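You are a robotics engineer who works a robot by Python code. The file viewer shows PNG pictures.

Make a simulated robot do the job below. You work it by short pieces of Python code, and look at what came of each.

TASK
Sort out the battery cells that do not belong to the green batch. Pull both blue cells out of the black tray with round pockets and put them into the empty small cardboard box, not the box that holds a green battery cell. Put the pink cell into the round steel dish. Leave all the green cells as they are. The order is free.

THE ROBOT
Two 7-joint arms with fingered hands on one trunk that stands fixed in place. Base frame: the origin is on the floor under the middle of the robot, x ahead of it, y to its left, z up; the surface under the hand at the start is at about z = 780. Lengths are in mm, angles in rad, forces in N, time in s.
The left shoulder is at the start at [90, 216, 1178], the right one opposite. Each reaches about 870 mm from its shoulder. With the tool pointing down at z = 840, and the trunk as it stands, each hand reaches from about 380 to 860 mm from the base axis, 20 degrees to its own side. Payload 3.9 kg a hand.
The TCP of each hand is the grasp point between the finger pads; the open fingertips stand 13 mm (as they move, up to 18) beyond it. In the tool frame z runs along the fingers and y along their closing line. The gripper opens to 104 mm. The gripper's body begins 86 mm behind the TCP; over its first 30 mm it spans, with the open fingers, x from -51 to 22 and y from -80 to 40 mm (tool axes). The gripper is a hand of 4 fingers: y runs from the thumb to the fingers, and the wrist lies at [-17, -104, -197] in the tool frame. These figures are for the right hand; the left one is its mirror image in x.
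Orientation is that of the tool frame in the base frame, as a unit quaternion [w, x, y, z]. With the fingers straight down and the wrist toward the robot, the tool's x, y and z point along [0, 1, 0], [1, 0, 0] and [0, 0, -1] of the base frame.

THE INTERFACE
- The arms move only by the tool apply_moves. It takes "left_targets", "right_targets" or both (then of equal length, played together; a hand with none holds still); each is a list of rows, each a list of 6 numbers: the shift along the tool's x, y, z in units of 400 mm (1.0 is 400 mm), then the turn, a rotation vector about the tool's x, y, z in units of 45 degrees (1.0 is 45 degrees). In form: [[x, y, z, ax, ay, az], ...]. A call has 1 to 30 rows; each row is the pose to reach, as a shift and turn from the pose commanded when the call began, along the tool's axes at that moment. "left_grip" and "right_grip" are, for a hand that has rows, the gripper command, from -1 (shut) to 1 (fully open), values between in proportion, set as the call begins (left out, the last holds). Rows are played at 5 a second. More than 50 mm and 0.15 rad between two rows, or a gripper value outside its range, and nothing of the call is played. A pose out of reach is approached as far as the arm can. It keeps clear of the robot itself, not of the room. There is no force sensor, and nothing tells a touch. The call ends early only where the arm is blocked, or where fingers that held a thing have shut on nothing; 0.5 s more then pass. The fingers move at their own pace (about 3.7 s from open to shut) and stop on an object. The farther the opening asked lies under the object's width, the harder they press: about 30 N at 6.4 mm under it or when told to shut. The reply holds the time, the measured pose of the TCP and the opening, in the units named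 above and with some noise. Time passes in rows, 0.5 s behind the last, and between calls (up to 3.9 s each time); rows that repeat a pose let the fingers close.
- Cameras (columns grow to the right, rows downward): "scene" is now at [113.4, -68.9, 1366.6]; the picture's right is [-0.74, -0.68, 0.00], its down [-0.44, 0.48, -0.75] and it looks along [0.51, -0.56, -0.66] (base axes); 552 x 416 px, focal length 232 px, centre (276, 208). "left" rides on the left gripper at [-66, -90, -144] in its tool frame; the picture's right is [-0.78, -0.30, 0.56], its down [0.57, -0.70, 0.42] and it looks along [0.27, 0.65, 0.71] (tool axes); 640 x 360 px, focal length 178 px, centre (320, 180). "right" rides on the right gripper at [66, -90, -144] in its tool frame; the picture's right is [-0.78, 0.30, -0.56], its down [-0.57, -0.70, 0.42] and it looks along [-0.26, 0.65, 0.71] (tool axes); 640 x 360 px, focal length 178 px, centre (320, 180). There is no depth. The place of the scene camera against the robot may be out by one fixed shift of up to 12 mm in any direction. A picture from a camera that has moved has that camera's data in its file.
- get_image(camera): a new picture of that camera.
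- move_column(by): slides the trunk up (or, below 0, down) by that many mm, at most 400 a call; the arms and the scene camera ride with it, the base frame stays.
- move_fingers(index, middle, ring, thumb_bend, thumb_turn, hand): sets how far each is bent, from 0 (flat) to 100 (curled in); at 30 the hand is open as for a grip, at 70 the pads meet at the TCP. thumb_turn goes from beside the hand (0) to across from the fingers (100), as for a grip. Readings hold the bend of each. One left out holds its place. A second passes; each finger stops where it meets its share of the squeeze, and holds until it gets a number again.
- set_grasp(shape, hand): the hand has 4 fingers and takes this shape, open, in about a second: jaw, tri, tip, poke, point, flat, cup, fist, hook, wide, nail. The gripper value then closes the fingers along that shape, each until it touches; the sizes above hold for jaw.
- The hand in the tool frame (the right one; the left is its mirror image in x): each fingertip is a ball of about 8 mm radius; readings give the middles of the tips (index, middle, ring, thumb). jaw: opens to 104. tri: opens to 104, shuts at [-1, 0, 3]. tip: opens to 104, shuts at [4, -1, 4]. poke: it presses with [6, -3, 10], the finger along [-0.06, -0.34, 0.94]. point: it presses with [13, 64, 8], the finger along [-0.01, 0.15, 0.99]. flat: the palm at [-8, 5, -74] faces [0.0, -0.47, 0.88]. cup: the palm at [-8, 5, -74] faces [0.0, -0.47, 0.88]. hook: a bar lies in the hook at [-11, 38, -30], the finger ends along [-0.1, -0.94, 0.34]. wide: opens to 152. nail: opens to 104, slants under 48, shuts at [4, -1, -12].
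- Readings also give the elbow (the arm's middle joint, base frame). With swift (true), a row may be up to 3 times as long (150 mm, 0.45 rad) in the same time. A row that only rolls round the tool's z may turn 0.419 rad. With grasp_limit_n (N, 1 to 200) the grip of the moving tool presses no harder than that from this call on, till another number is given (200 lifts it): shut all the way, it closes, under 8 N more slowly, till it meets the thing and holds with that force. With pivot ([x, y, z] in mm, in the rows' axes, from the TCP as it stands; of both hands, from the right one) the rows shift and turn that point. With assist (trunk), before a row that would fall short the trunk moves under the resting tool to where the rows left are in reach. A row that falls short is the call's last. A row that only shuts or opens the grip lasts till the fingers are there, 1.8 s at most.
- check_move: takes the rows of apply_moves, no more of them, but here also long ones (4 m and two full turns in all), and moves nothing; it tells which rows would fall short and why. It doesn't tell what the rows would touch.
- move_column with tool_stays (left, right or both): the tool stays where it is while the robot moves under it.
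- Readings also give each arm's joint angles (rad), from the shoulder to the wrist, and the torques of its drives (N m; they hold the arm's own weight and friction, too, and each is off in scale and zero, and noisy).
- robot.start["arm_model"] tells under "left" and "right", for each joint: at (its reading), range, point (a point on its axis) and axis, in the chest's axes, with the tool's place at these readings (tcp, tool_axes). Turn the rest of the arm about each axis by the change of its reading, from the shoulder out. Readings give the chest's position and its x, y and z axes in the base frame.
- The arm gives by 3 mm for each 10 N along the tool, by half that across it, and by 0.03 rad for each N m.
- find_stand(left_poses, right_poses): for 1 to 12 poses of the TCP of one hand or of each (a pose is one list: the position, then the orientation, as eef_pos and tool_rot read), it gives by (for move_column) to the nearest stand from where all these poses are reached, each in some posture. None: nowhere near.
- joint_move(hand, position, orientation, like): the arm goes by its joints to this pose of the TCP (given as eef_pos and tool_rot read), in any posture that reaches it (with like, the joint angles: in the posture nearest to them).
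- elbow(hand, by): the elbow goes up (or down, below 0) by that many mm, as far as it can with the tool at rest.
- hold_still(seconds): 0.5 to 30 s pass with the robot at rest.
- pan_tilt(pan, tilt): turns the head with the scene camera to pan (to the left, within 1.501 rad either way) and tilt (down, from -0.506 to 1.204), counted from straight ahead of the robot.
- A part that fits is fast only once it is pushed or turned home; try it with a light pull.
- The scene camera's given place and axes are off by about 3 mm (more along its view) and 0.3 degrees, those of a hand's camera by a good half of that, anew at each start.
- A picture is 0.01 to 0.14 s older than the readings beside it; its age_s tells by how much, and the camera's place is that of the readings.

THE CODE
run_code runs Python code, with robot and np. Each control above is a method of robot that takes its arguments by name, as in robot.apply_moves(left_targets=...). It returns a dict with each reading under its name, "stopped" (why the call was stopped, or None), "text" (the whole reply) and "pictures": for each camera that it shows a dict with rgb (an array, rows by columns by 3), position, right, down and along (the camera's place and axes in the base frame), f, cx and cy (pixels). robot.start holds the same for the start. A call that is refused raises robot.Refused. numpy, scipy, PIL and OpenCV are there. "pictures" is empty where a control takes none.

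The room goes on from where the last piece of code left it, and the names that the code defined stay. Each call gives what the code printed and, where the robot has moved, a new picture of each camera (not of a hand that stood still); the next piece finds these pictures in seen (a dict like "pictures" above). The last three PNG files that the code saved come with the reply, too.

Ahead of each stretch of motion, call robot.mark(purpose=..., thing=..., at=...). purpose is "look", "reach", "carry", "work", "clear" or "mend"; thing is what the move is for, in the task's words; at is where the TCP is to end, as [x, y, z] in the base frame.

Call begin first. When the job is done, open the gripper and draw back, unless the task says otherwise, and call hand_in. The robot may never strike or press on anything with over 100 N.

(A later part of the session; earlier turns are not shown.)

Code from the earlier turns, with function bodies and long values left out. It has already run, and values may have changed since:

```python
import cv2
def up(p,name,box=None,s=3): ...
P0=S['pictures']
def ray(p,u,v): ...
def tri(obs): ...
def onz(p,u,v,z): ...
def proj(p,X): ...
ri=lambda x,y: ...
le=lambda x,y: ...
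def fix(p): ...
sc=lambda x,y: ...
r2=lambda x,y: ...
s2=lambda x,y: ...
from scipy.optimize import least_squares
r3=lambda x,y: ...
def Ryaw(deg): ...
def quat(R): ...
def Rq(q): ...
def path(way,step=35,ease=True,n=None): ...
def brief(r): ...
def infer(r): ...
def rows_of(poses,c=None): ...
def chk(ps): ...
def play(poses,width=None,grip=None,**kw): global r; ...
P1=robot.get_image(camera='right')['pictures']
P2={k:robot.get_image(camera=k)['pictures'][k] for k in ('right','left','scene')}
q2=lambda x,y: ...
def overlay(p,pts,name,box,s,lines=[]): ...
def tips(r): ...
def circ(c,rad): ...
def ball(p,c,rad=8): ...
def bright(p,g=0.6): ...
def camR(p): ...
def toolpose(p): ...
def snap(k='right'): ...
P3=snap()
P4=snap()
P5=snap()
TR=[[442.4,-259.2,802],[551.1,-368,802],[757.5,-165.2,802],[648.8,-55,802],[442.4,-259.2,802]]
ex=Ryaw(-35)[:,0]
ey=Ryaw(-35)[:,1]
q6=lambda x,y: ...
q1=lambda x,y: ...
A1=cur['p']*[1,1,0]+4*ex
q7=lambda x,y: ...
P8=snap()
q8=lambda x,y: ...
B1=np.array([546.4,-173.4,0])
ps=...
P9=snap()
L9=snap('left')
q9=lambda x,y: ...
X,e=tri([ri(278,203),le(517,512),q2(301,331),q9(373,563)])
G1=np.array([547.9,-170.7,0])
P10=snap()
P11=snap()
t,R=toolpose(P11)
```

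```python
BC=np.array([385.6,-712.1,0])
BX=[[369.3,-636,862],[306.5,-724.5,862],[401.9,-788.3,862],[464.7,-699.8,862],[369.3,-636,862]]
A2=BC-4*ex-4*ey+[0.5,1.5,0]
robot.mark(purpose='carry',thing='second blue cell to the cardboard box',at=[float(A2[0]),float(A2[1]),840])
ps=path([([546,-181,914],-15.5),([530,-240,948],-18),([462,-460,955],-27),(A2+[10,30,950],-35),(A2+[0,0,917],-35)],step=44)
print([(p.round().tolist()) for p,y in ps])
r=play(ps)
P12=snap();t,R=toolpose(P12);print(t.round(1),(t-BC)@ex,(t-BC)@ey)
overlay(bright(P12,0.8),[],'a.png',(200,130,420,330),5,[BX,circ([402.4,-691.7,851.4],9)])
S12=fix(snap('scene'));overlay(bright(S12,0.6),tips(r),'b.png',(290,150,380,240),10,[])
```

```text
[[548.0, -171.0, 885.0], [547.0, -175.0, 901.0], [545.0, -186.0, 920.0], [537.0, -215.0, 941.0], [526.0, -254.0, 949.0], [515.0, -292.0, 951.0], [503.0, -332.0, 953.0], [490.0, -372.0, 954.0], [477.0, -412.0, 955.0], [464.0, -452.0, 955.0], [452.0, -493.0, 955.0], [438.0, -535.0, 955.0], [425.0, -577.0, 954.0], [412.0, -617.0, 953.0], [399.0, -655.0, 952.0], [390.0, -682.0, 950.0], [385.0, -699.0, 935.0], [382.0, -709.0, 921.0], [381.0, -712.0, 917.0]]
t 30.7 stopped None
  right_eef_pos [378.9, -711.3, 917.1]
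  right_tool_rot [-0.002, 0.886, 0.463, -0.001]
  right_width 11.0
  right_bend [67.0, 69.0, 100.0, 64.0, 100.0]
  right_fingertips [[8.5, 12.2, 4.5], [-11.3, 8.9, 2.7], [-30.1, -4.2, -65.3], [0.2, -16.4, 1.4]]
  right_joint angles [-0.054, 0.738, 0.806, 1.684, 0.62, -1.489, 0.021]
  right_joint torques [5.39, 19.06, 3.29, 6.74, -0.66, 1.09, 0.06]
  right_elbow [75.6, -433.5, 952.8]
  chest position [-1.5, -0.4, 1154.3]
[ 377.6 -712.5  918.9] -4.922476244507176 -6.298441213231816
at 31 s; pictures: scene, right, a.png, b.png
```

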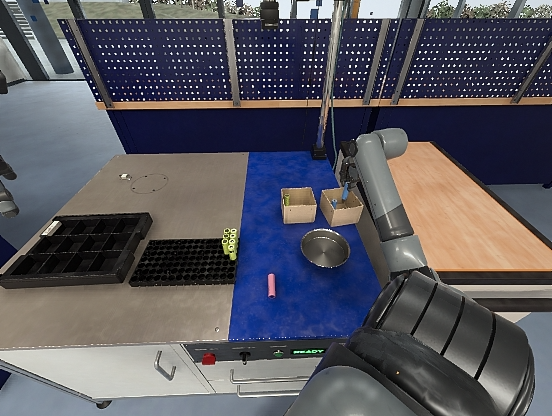

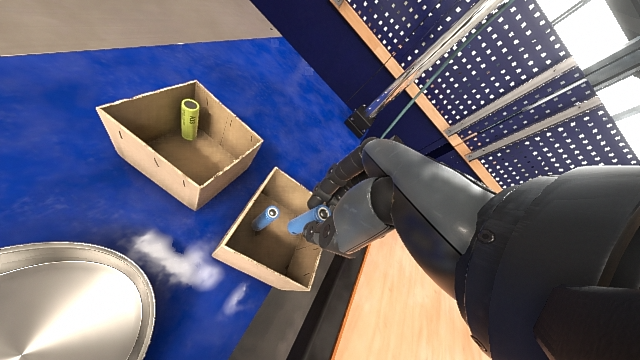

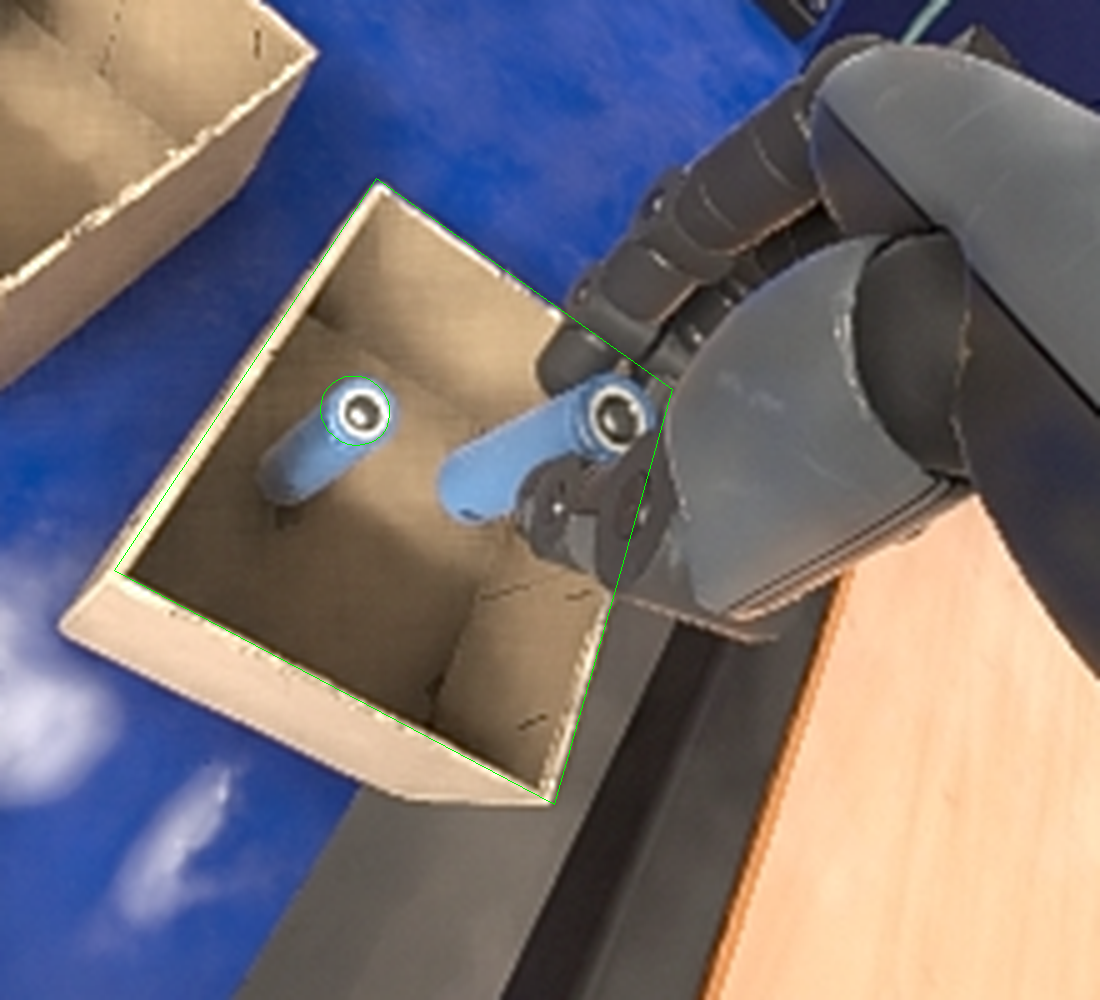

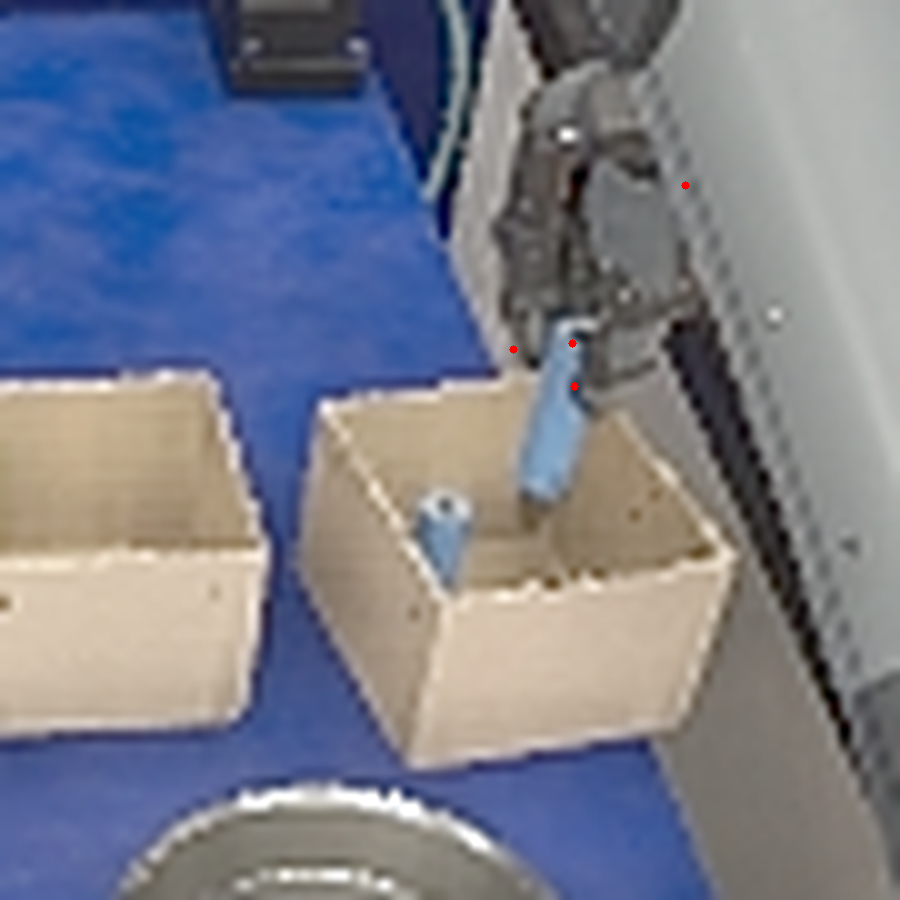

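```python
r=play([(A2+[0,0,z],-35) for z in (908,890,871,856,847,842,839.8)])
P13=snap();t,R=toolpose(P13);print(t.round(1),(t-BC)@ex,(t-BC)@ey)
overlay(bright(P13,0.7),[],'a.png',(200,110,440,350),5,[BX,circ([402.4,-691.7,851.4],9)])
```

```text
t 32.3 stopped None
  right_eef_pos [380.6, -712.2, 840.5]
  right_tool_rot [-0.002, 0.886, 0.463, -0.001]
  right_width 10.9
  right_bend [67.0, 69.0, 100.0, 64.0, 100.0]
  right_fingertips [[8.5, 12.2, 4.5], [-11.3, 8.9, 2.7], [-30.1, -4.2, -65.3], [0.2, -16.4, 1.4]]
  right_joint angles [-0.084, 0.641, 0.752, 1.604, 0.569, -1.314, -0.021]
  right_joint torques [5.26, 17.48, 3.39, 7.6, -0.62, 1.05, 0.0]
  right_elbow [65.2, -409.8, 931.1]
  chest position [-1.5, -0.5, 1154.3]
[ 380.4 -713.8  839.1] -4.403630090437327 -3.304647031758752
at 32 s; pictures: scene, right, a.png
```

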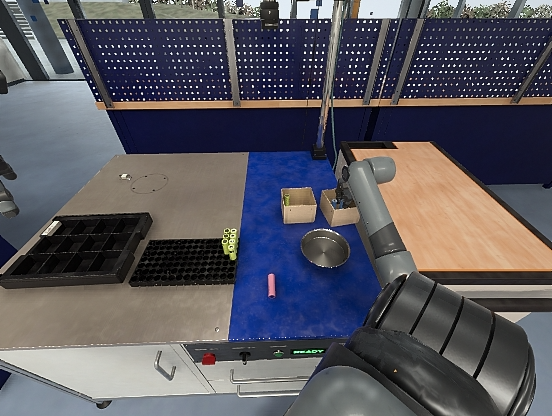

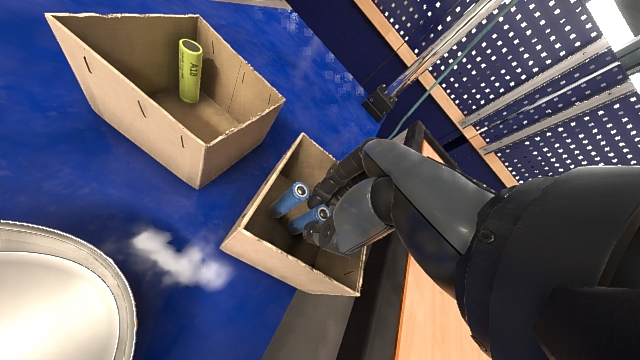

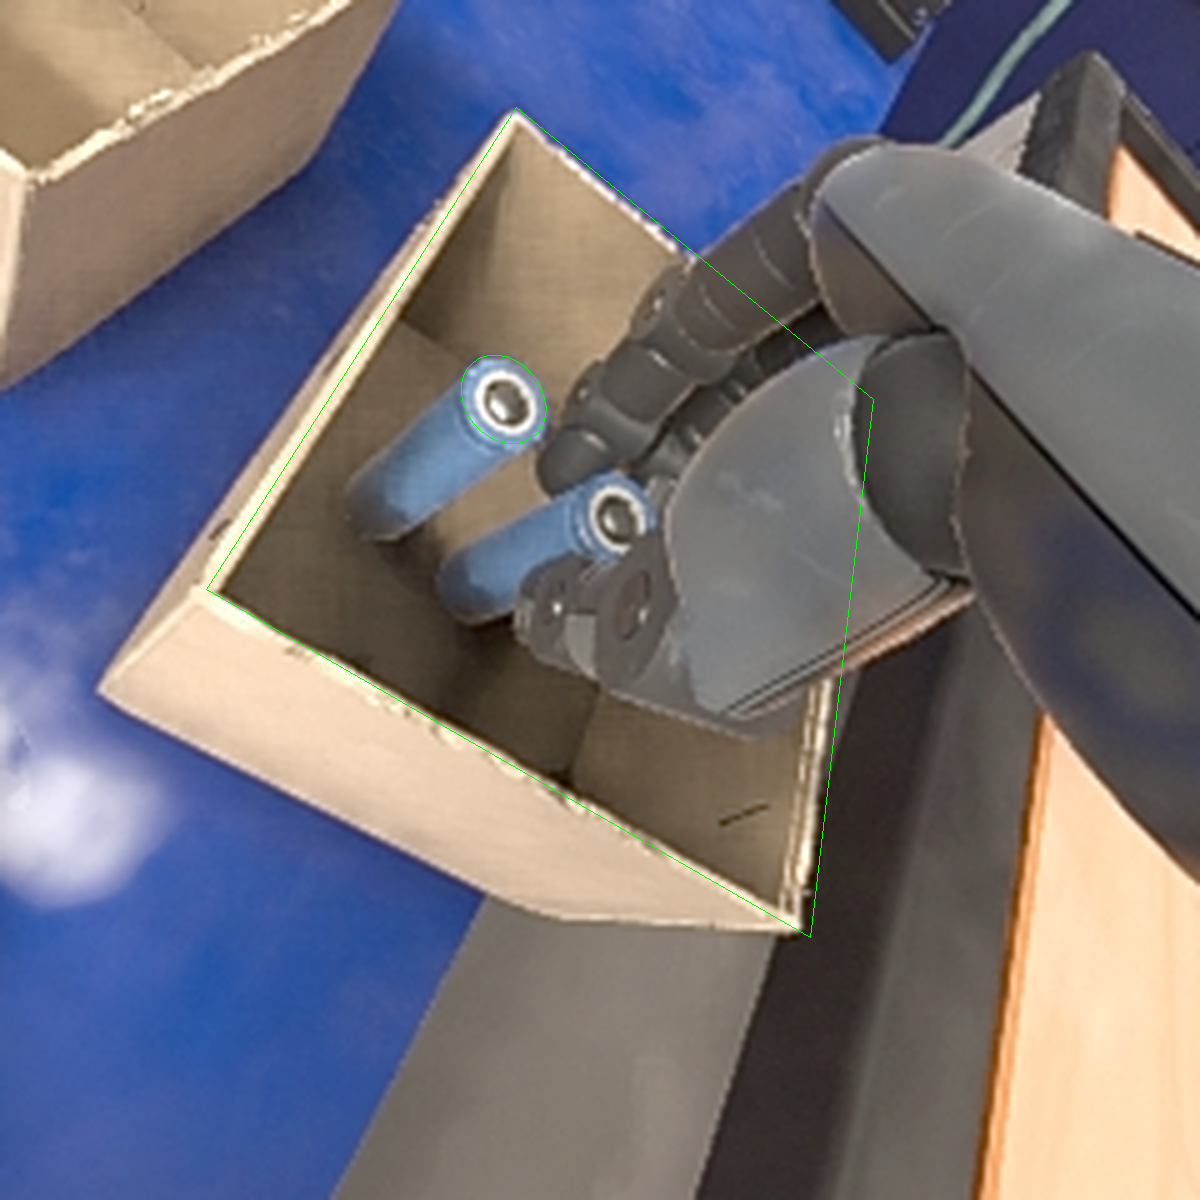

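```python
robot.mark(purpose='clear',thing='second blue cell in the cardboard box',at=[float(A2[0]),float(A2[1]),839.8])
r=play([(A2+[0,0,839.8],-35)],width=28)
P14=snap()
overlay(bright(P14,0.7),[],'a.png',(200,110,440,350),4,[BX,circ([402.4,-691.7,851.4],9)])
views=[P0['right'],P1['right'],P2['right'],P3,P4,P5]
ang=np.linspace(0,2*np.pi,48,endpoint=False);D=np.c_[np.cos(ang),np.sin(ang)]
sup=[]
for p in views:
    im=cv2.resize(np.array(p['rgb']).astype(np.float32),None,fx=4,fy=4,interpolation=cv2.INTER_LINEAR)
    m=((im[...,0]>125)&(im[...,0]>im[...,1]+25)).astype(np.uint8)
    n,lab=cv2.connectedComponents(m);c=(proj(p,[361,-321.6,792])*4).astype(int)
    w=lab[c[1]-12:c[1]+12,c[0]-12:c[0]+12];k=np.bincount(w[w>0]).argmax()
    ys,xs=np.nonzero(lab==k);pts=(np.c_[xs,ys]+0.5)/4;sup.append((pts@D.T).max(0))
def cyl(x):
    c=x[:3];a=np.array([np.cos(x[3]),np.sin(x[3]),0]);b=np.array([-a[1],a[0],0])
    ring=x[4]*(np.outer(np.cos(ang),b)+np.outer(np.sin(ang),[0,0,1]))
    return np.r_[c+a*x[5]/2+ring,c-a*x[5]/2+ring]
res=least_squares(lambda x:np.concatenate([(proj(p,cyl(x))@D.T).max(0)-s for p,s in zip(views,sup)]),[361,-321.6,792,-0.785,9.2,65],loss='soft_l1')
PK=res.x;print(PK.round(2),np.degrees(PK[3]),res.fun.std())
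overlay(P4,[],'b.png',(310,260,400,350),8,[cyl(PK)])
print('dish centre',tri([ri(611,1025),q1(344,506),(P12,18,354)]))
```

```text
t 33.7 stopped None
  right_eef_pos [380.4, -711.6, 841.0]
  right_tool_rot [-0.002, 0.886, 0.463, -0.002]
  right_width 27.2
  right_bend [59.0, 60.0, 96.0, 60.0, 100.0]
  right_fingertips [[8.5, 20.6, 3.9], [-11.2, 21.9, 4.2], [-29.9, -6.7, -55.2], [-1.4, -23.0, 2.2]]
  right_joint angles [-0.082, 0.641, 0.752, 1.606, 0.569, -1.314, -0.021]
  right_joint torques [4.67, 17.54, 3.38, 7.41, -0.6, 0.92, 0.02]
  right_elbow [65.2, -409.8, 931.1]
  chest position [-1.5, -0.4, 1154.3]
[ 360.54 -321.    791.13   -0.8     8.33   64.39] -45.85950531520224 0.7488605066869551
dish centre (array([ 319.4, -513.2,  794.1]), [0.4, 0.5, 0.2])
at 34 s; pictures: scene, right, a.png, b.png
```

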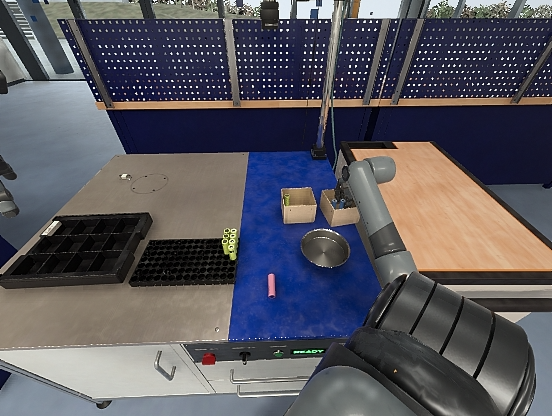

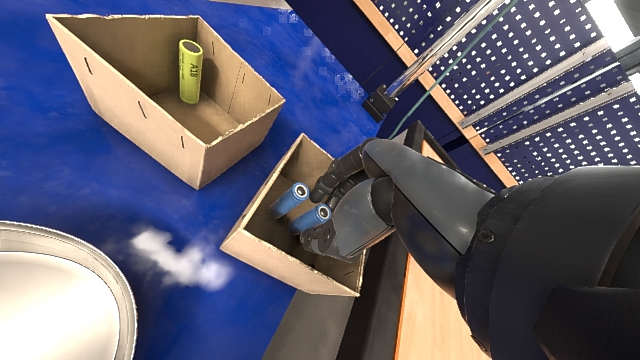

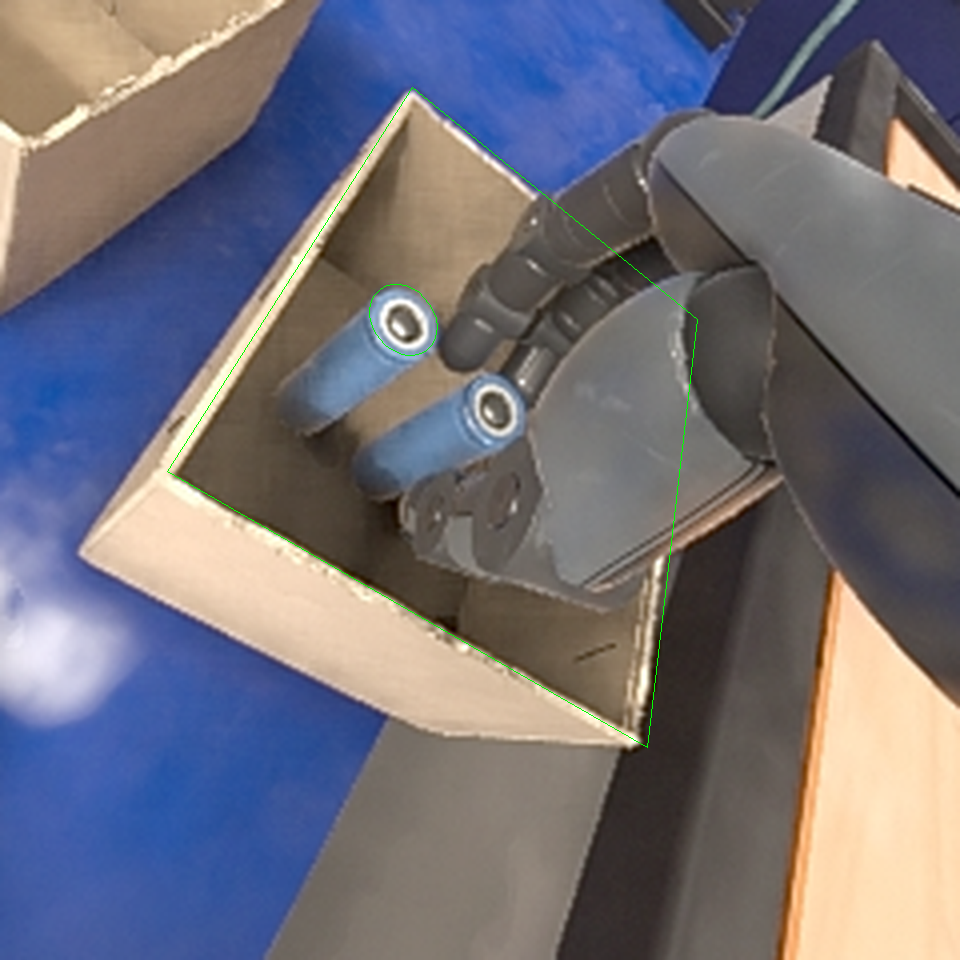

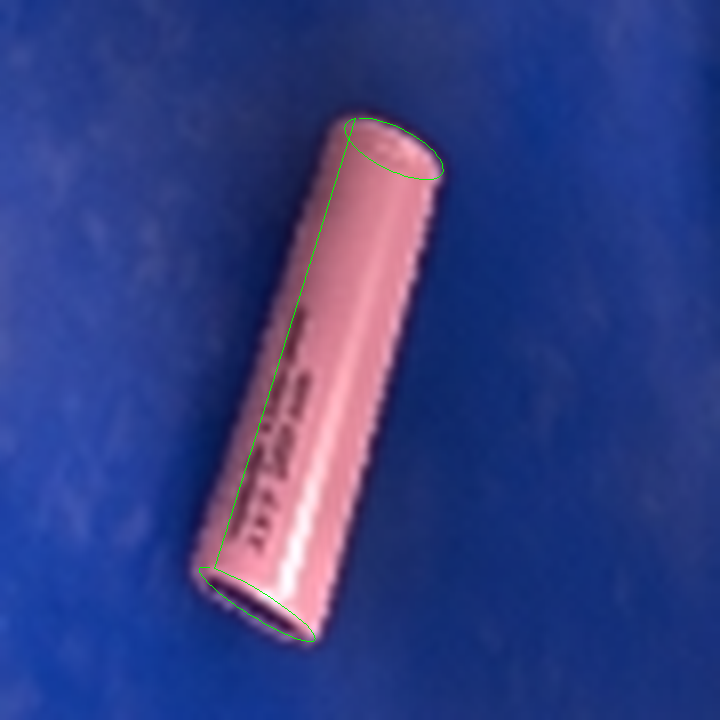

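```python
K=np.array([361.6,-319.7,0])
robot.mark(purpose='reach',thing='pink cell',at=[361.6,-319.7,796])
ps=path([(A2+[0,0,862],-35),(A2+[0,0,888],-35),([382,-670,915],-27),([378,-500,910],12),([365,-350,868],41),(K+[0,0,832],44)],step=38)
print([(p.round().tolist(),round(y)) for p,y in ps])
full=ps+[(K+[0,0,795],44),(K+[0,0,840],44),([345,-400,860],35),([325,-490,850],25),([320,-515,800],20)]
t=chk(full);print(t)
if t.startswith('every'):
    r=play(ps)
    P15=snap();t,R=toolpose(P15);print(t.round(1),R.T@(PK[:3]-t))
    overlay(bright(P15,0.8),[],'a.png',(230,140,400,290),7,[cyl(PK)])
```

```text
[([381.0, -712.0, 845.0], -35), ([381.0, -712.0, 859.0], -35), ([381.0, -712.0, 883.0], -35), ([381.0, -693.0, 908.0], -32), ([382.0, -658.0, 915.0], -24), ([382.0, -623.0, 915.0], -17), ([381.0, -587.0, 914.0], -8), ([380.0, -550.0, 912.0], 1), ([379.0, -514.0, 911.0], 9), ([377.0, -479.0, 908.0], 16), ([374.0, -442.0, 902.0], 24), ([371.0, -407.0, 892.0], 32), ([367.0, -373.0, 880.0], 38), ([365.0, -347.0, 866.0], 41), ([363.0, -331.0, 849.0], 43), ([362.0, -322.0, 836.0], 44), ([362.0, -320.0, 832.0], 44)]
every row is in reach
Traceback (most recent call last):
  File "code31", line 9, in <module>
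    r=play(ps)
  File "code11", line 24, in play
    r=robot.apply_moves(right_targets=rows_of(poses),**kw)
Refused: row 8 steps farther than a row can; nothing moved
at 34 s; pictures: scene
```

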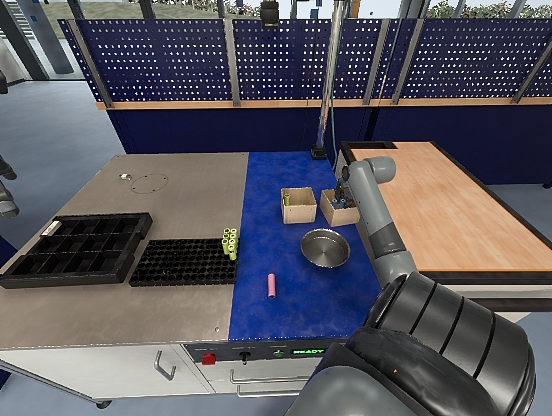

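```python
ps=path([(A2+[0,0,862],-35),(A2+[0,0,888],-35),([382,-670,915],-27),([378,-500,910],11),([365,-350,868],41),(K+[0,0,832],44)],step=35)
print(np.diff([y for p,y in ps]).max())
r=play(ps)
P15=snap();t,R=toolpose(P15);print(t.round(1),R.T@(PK[:3]-t))
overlay(bright(P15,0.8),[],'a.png',(230,140,400,290),7,[cyl(PK)])
```

```text
7.982706359100675
t 37.7 stopped None
  right_eef_pos [361.0, -319.4, 833.2]
  right_tool_rot [0.002, 0.393, 0.92, 0.001]
  right_width 27.5
  right_bend [59.0, 60.0, 95.0, 60.0, 100.0]
  right_fingertips [[8.5, 20.6, 3.9], [-11.2, 21.9, 4.2], [-30.4, -6.8, -53.7], [-1.4, -23.0, 2.2]]
  right_joint angles [-0.41, 0.401, 0.319, 2.447, 1.004, -1.571, -0.627]
  right_joint torques [1.89, 5.69, 2.61, 7.1, -0.12, 0.72, 0.1]
  right_elbow [-28.6, -342.3, 905.0]
  chest position [-1.6, -0.3, 1154.2]
[ 361.3 -319.5  831.6] [-0.45076256 -1.6986109  40.41497009]
at 38 s; pictures: scene, right, a.png
```

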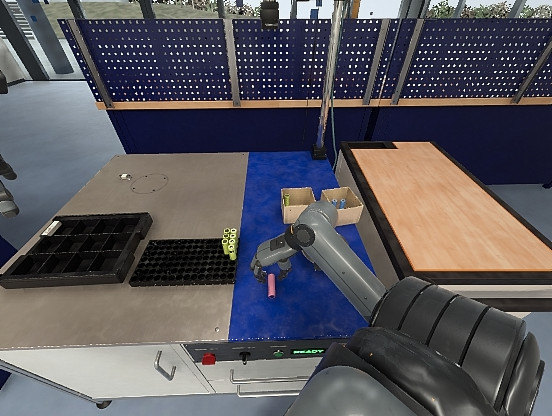

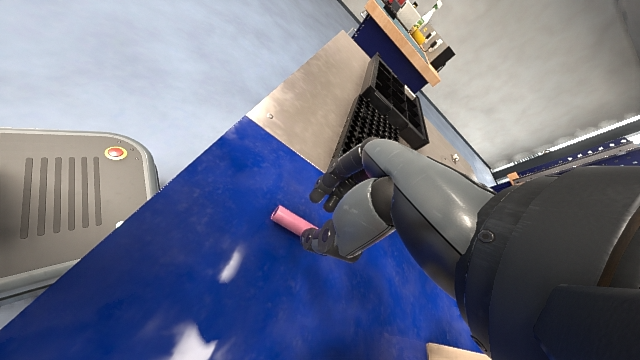

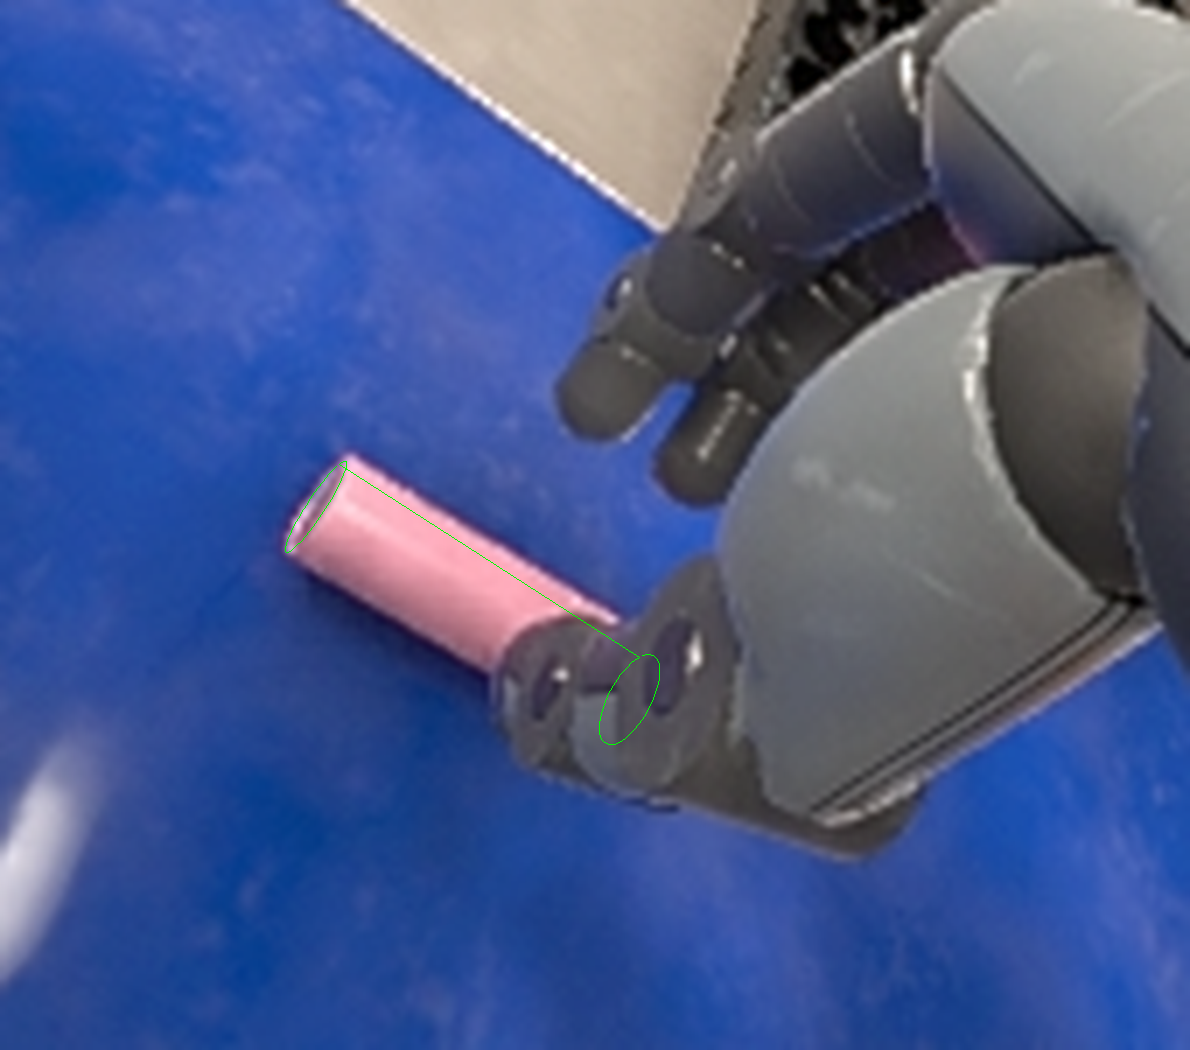

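```python
K=np.array([361.2,-320.0,0])
robot.mark(purpose='reach',thing='pink cell',at=[361.2,-320,794.3])
r=play([(K+[0,0,z],44) for z in (826,815,804,797,794.3)],width=36)
P16=snap();t,R=toolpose(P16);print(t.round(1),R.T@(PK[:3]-t))
overlay(bright(P16,0.8),[],'a.png',(230,140,400,290),7,[cyl(PK)])
overlay(bright(fix(snap('scene')),0.7),[],'b.png',(230,230,320,320),10,[])
```

```text
t 39.0 stopped None
  right_eef_pos [361.1, -319.5, 794.8]
  right_tool_rot [0.002, 0.392, 0.92, 0.002]
  right_width 34.7
  right_bend [56.0, 56.0, 95.0, 58.0, 100.0]
  right_fingertips [[8.6, 24.5, 5.1], [-10.9, 26.0, 3.6], [-30.4, -6.8, -53.7], [-0.1, -28.0, 2.7]]
  right_joint angles [-0.447, 0.379, 0.264, 2.379, 0.955, -1.484, -0.7]
  right_joint torques [1.84, 5.26, 2.19, 6.92, -0.2, 0.77, 0.05]
  right_elbow [-36.8, -333.2, 904.6]
  chest position [-1.5, -0.3, 1154.2]
[ 359.6 -320.2  794.7] [-1.22296057  0.06801852  3.56453421]
at 39 s; pictures: scene, right, a.png, b.png
```

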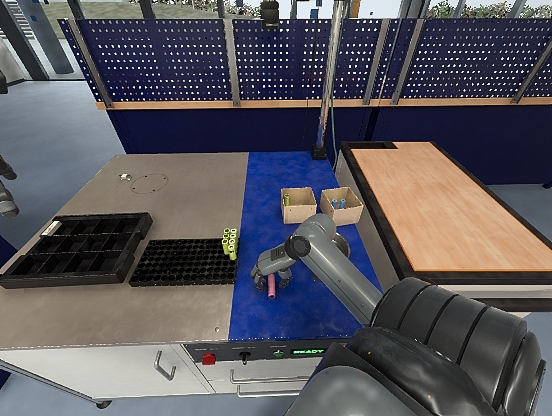

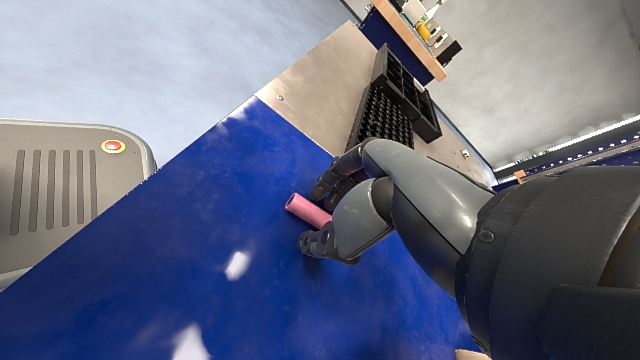

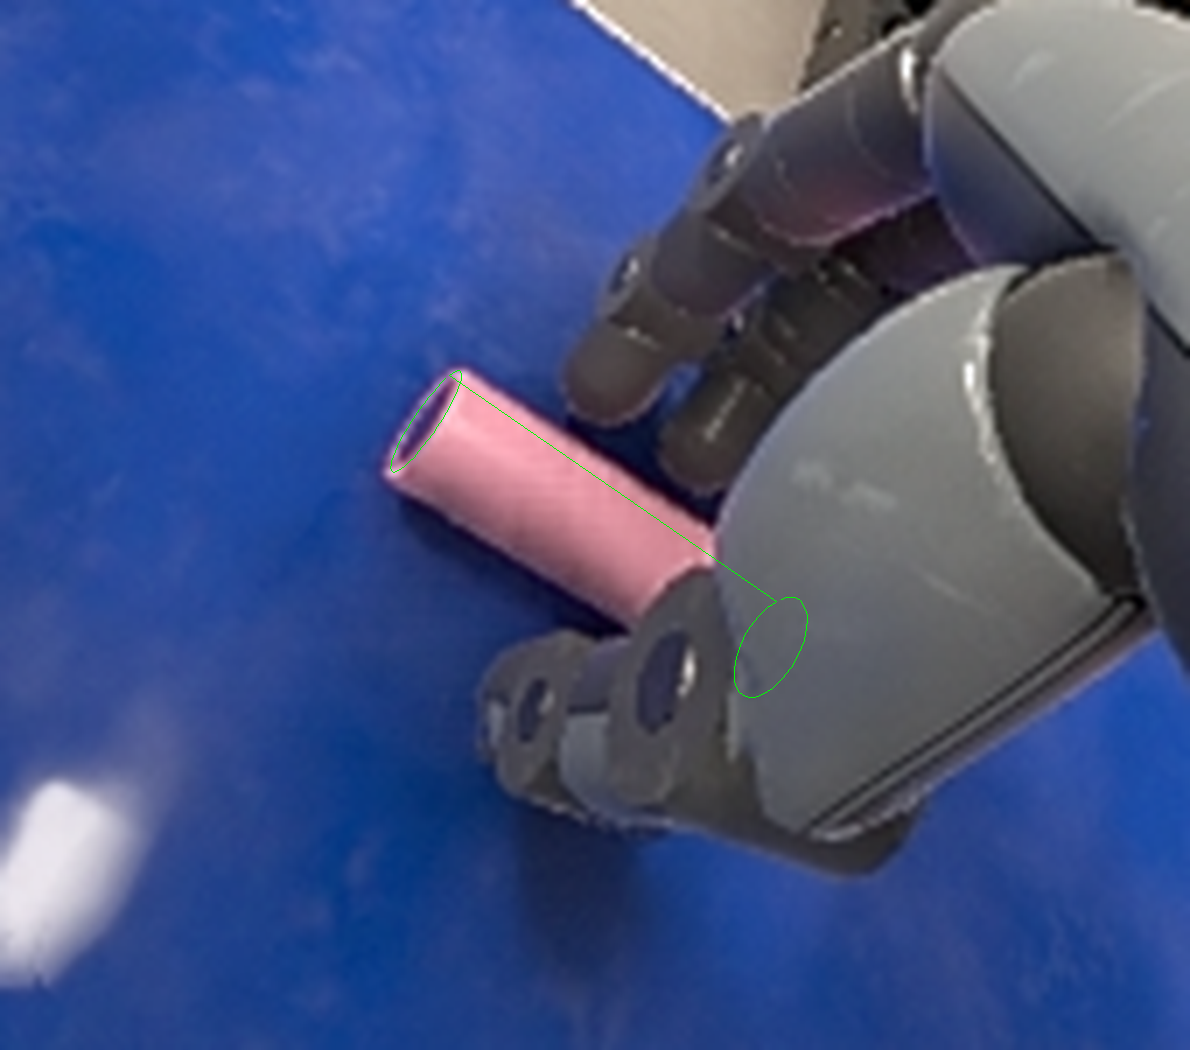

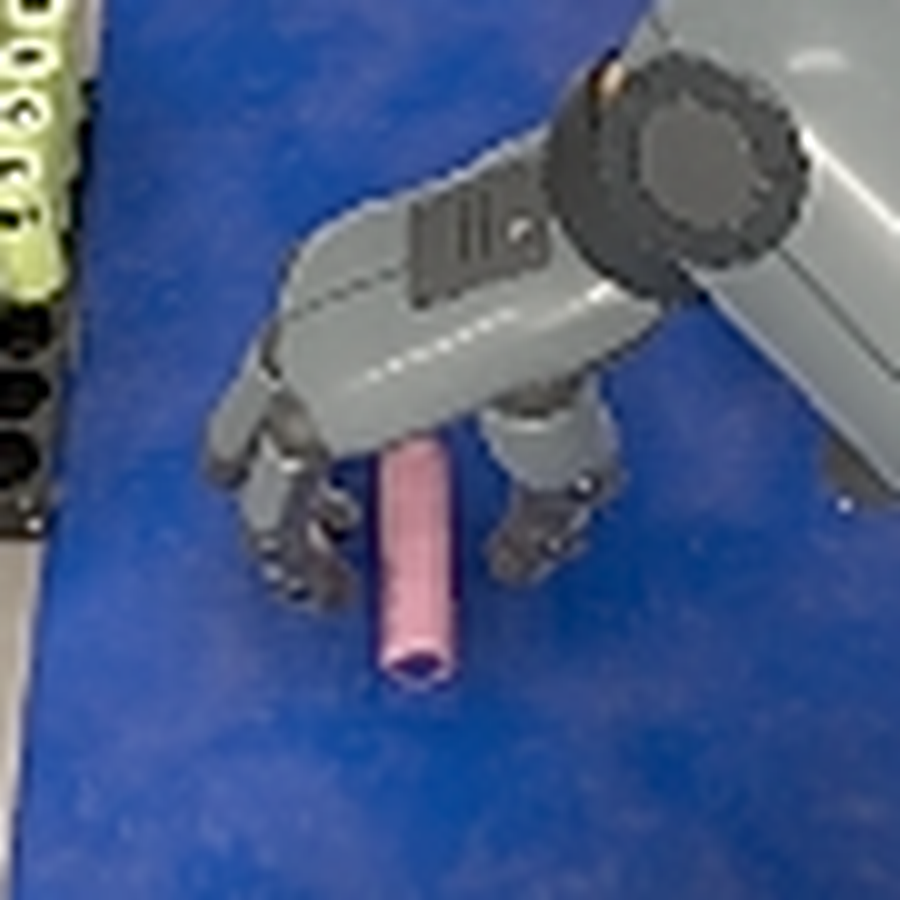

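```python
r=play([(K+[0,0,793.3],44)]*6,grip=-1,grasp_limit_n=10)
P17=snap();t,R=toolpose(P17);print(t.round(1),R.T@(PK[:3]-t))
overlay(bright(P17,0.8),[],'a.png',(230,140,400,290),7,[cyl(PK)])
```

```text
t 40.7 stopped None
  right_eef_pos [361.0, -320.0, 793.2]
  right_tool_rot [0.002, 0.393, 0.92, 0.001]
  right_width 13.7
  right_bend [65.0, 65.0, 98.0, 64.0, 100.0]
  right_fingertips [[7.7, 13.5, 3.7], [-10.9, 14.8, 3.9], [-30.1, -7.2, -58.8], [0.9, -15.9, 3.1]]
  right_joint angles [-0.449, 0.377, 0.26, 2.375, 0.953, -1.48, -0.702]
  right_joint torques [1.87, 5.22, 2.5, 7.38, -0.12, 0.69, 0.05]
  right_elbow [-35.7, -330.1, 905.4]
  chest position [-1.5, -0.3, 1154.2]
[ 359.2 -320.1  794.2] [-1.58543684  0.38055713  3.07807798]
at 41 s; pictures: scene, right, a.png
```

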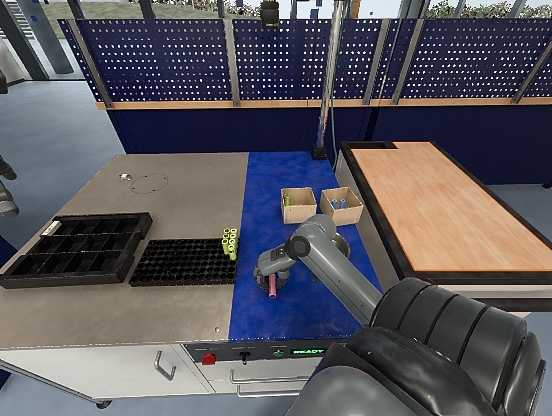

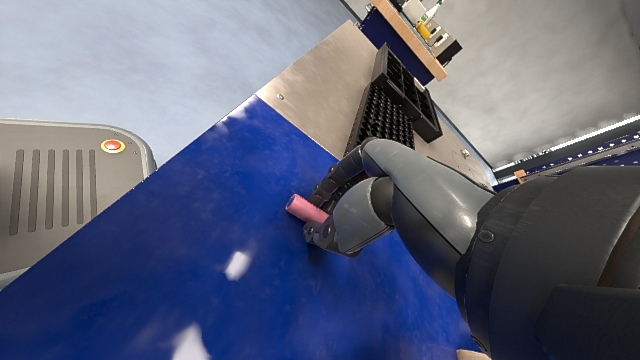

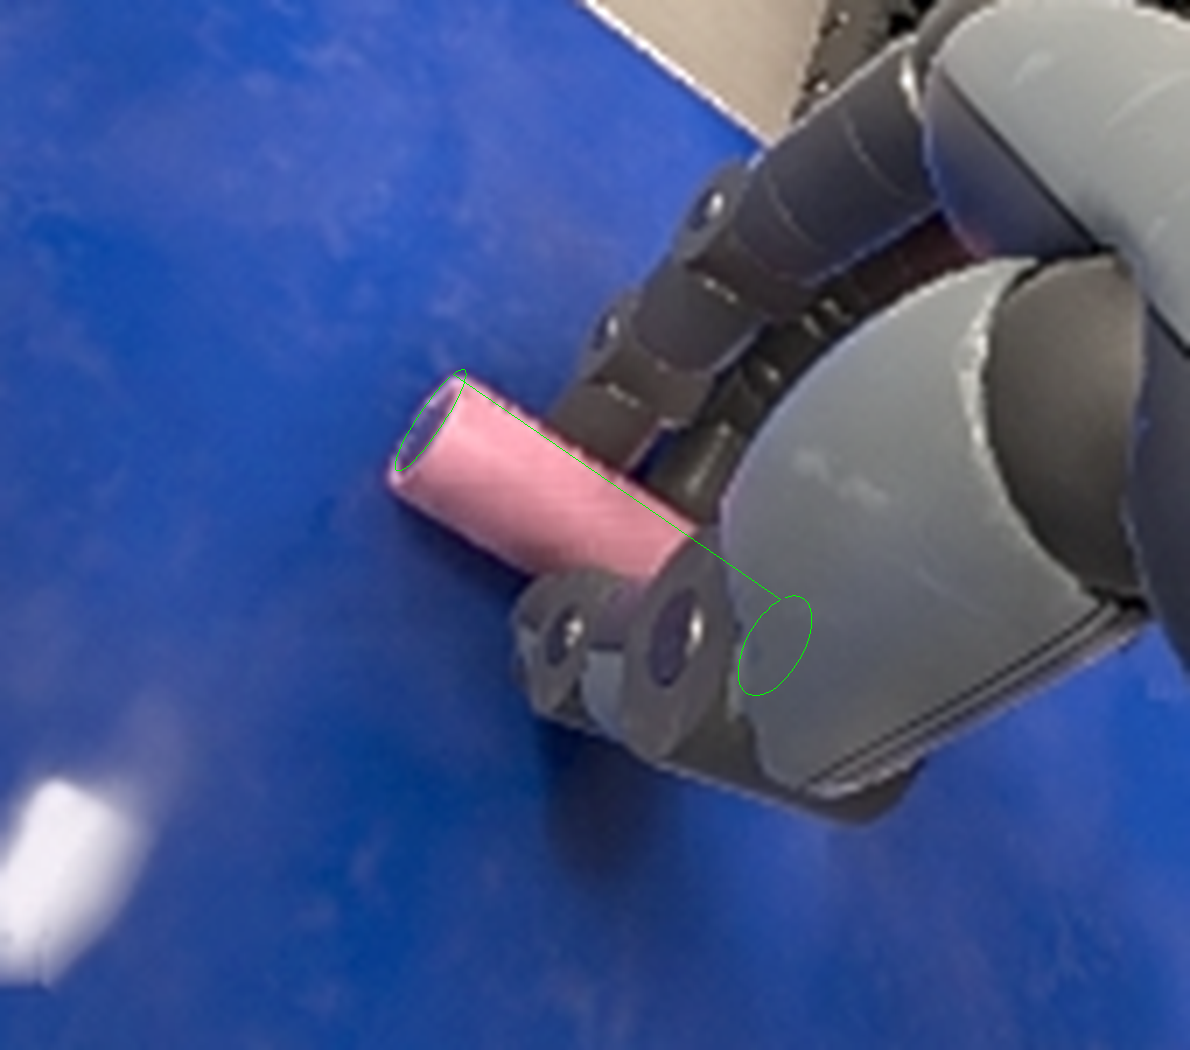

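```python
DC=np.array([320.5,-514.5,0])
robot.mark(purpose='carry',thing='pink cell to the round steel dish',at=[320.5,-514.5,797])
ps=path([(K+[0,0,816],44),([356,-352,850],42),([340,-425,862],34),([324,-495,848],26),(DC+[0,0,818],25)],step=27)
print([(p.round().tolist(),round(y)) for p,y in ps])
r=play(ps)
P18=snap();t,R=toolpose(P18);print(t.round(1))
overlay(P18,[],'a.png',(180,130,440,350),5,[circ([320,-515,818],75)])
overlay(bright(P12,1.5),[],'b.png',(0,230,170,360),7,[circ([320,-515,818],75)])
```

```text
[([361.0, -320.0, 798.0], 44), ([361.0, -320.0, 811.0], 44), ([360.0, -326.0, 831.0], 44), ([357.0, -348.0, 848.0], 42), ([353.0, -369.0, 855.0], 40), ([347.0, -394.0, 860.0], 38), ([341.0, -420.0, 862.0], 35), ([335.0, -445.0, 861.0], 32), ([329.0, -471.0, 856.0], 28), ([324.0, -493.0, 849.0], 26), ([322.0, -506.0, 836.0], 25), ([321.0, -513.0, 823.0], 25), ([320.0, -514.0, 818.0], 25)]
t 43.6 stopped None
  right_eef_pos [320.3, -516.6, 817.3]
  right_tool_rot [-0.001, 0.535, 0.845, 0.001]
  right_width 11.6
  right_bend [65.0, 65.0, 100.0, 65.0, 100.0]
  right_fingertips [[8.7, 13.1, 4.1], [-11.2, 13.8, 3.6], [-30.6, -4.3, -64.6], [0.9, -15.9, 3.1]]
  right_joint angles [-0.401, 0.447, 0.757, 2.089, 1.168, -1.58, -0.794]
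  right_joint torques [0.87, 11.11, 3.79, 6.83, -0.11, 0.75, 0.03]
  right_elbow [-28.8, -362.4, 918.9]
  chest position [-1.5, -0.4, 1154.8]
[ 321.5 -516.1  816.8]
at 44 s; pictures: scene, right, a.png, b.png
```

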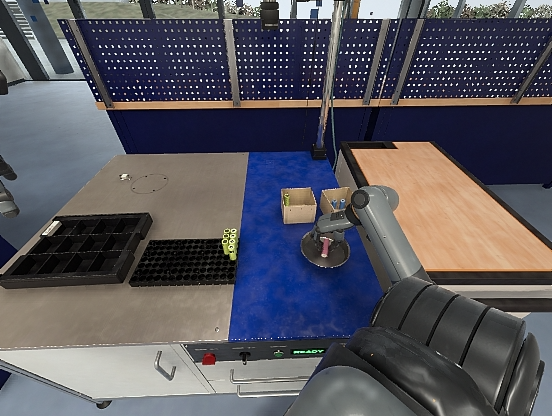

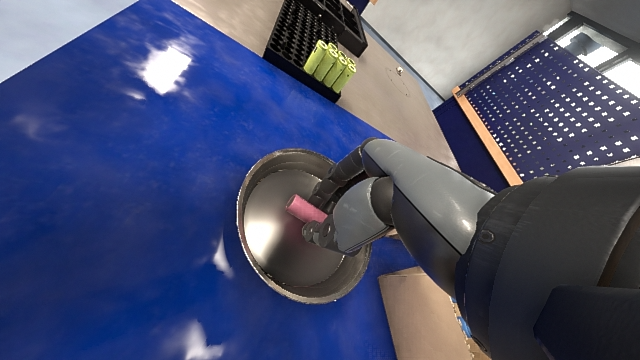

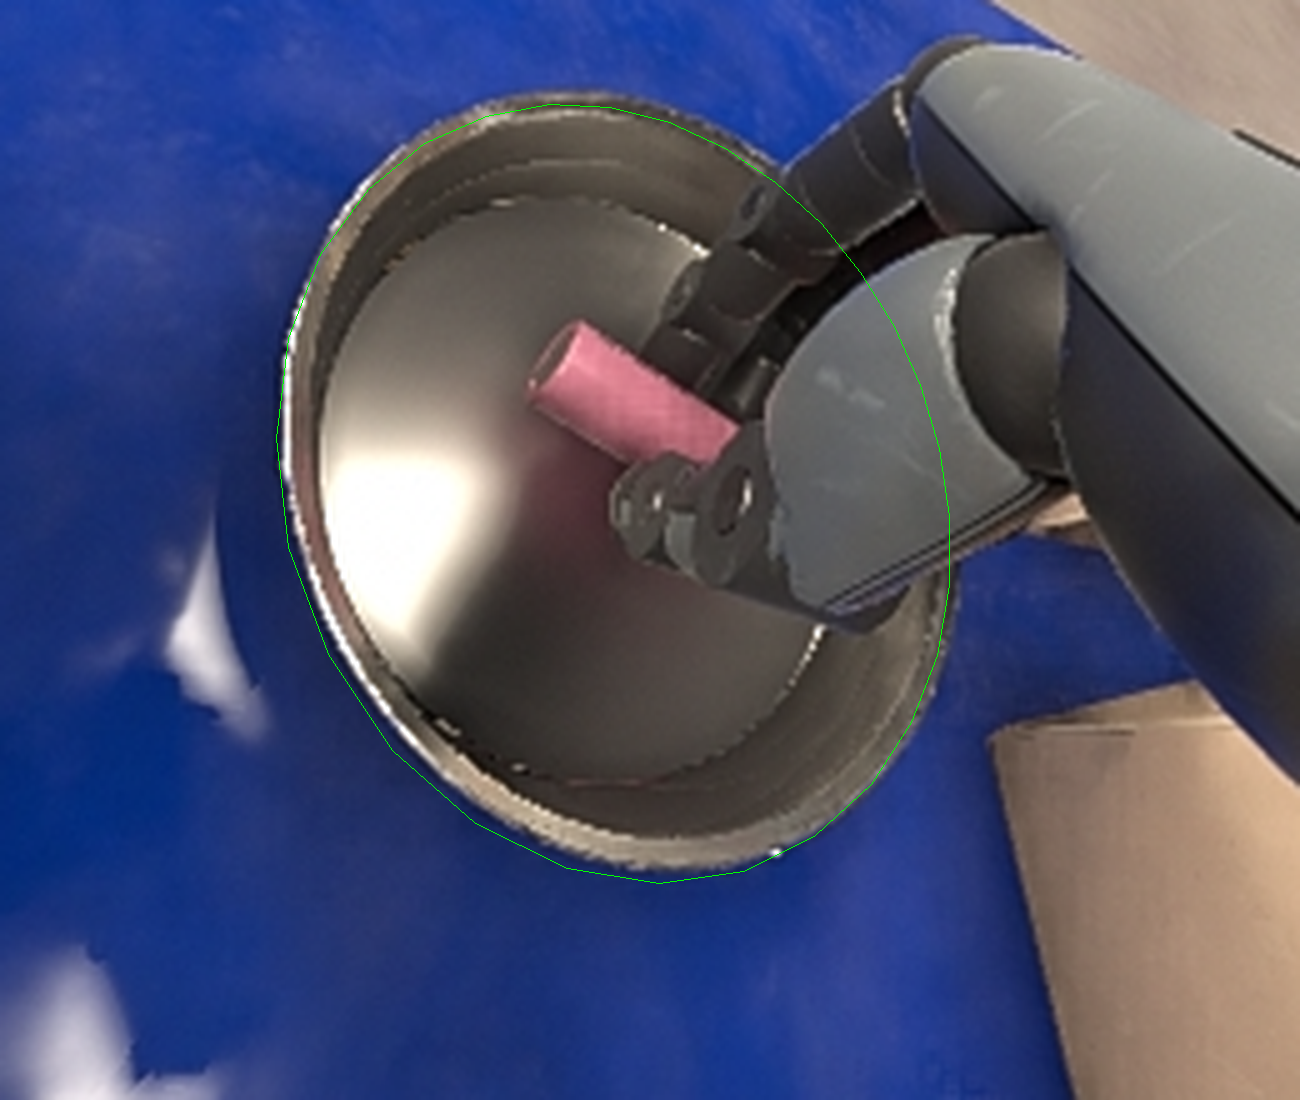

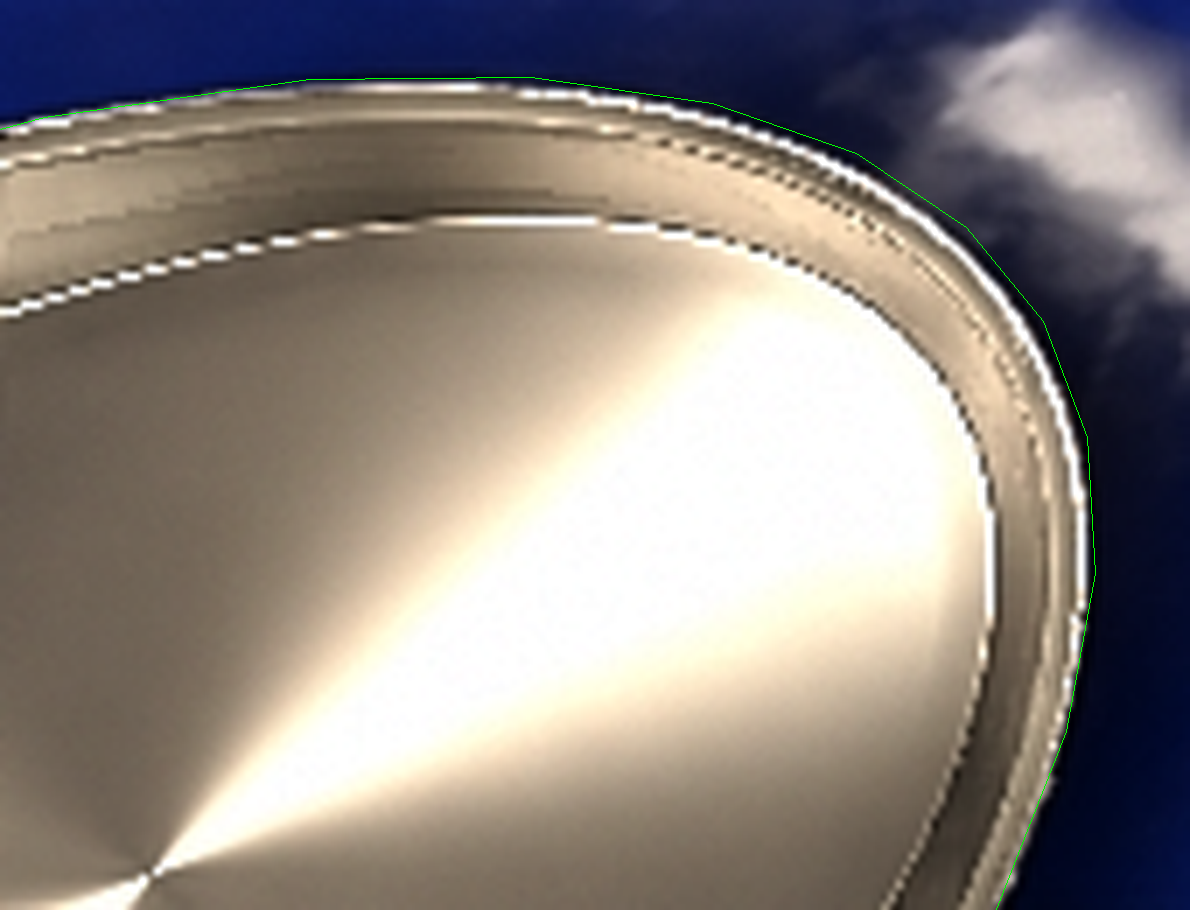

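```python
q12=lambda x,y:(P12,x/7,230+y/7);q18=lambda x,y:(P18,180+x/5,130+y/5)
print(tri([ri(611,1025),q1(344,506),q12(152,874)]),tri([ri(611,1025),q1(344,506),q12(152,874),s2(636-11,822-3)]))
obs=[q12(*q) for q in [(5,313),(215,256),(500,219),(700,238),(850,292),(960,405),(991,560),(975,700),(900,885)]]+[q18(*q) for q in [(530,197),(665,228),(400,258),(320,430),(345,590),(520,768),(620,783),(795,680),(820,632)]]+[q1(*q) for q in [(460,285),(533,470),(490,690),(310,825),(350,241)]]+[ri(*q) for q in [(620,874),(741,1010),(555,1210),(452,1070)]]
def f(x):
    out=[]
    for p,u,v in obs:
        o,d=ray(p,u,v);X=o+d*(x[2]-o[2])/d[2];out.append(np.linalg.norm(X[:2]-x[:2])-x[3])
    return out
res=least_squares(f,[320,-515,788,62]);print(res.x.round(1),np.round(res.fun,1))
```

```text
(array([ 318.9, -514.1,  792.1]), [0.8, 0.2, 0.7]) (array([ 319.1, -514. ,  792.6]), [0.6, 0.4, 1.0, 0.6])
[ 319.5 -514.2  793.6   62.7] [-0.8 -1.  -0.7 -0.5  0.4  0.9  0.6  1.1  1.4  1.5  0.6  0.5 -0.2 -0.7
 -0.9 -0.9 -0.1  0.2 -0.3 -1.5  0.4  0.2 -0.   0.5  0.1 -0.2 -0.3]
at 44 s; pictures: none, as the robot has not moved
```

```python
robot.mark(purpose='carry',thing='pink cell to the round steel dish',at=[320.5,-514.5,804])
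r=play([(DC+[0,0,z],25) for z in (814,809,805.5,804)])
P19=snap();t,R=toolpose(P19);print(t.round(1))
overlay(P19,[],'a.png',(180,130,440,350),5,[])
```

```text
t 44.8 stopped None
  right_eef_pos [320.5, -514.2, 808.1]
  right_tool_rot [0.0, 0.535, 0.845, 0.0]
  right_width 11.6
  right_bend [65.0, 65.0, 100.0, 65.0, 100.0]
  right_fingertips [[8.7, 13.1, 4.1], [-11.2, 13.8, 3.6], [-30.6, -4.3, -64.6], [0.9, -15.9, 3.1]]
  right_joint angles [-0.407, 0.433, 0.738, 2.079, 1.152, -1.555, -0.812]
  right_joint torques [0.5, 9.67, 1.77, 4.05, -0.13, 0.07, 0.02]
  right_elbow [-30.6, -358.8, 913.4]
  chest position [-1.1, 1.6, 1154.2]
[ 321.1 -513.5  807.9]
at 45 s; pictures: scene, right, a.png
```

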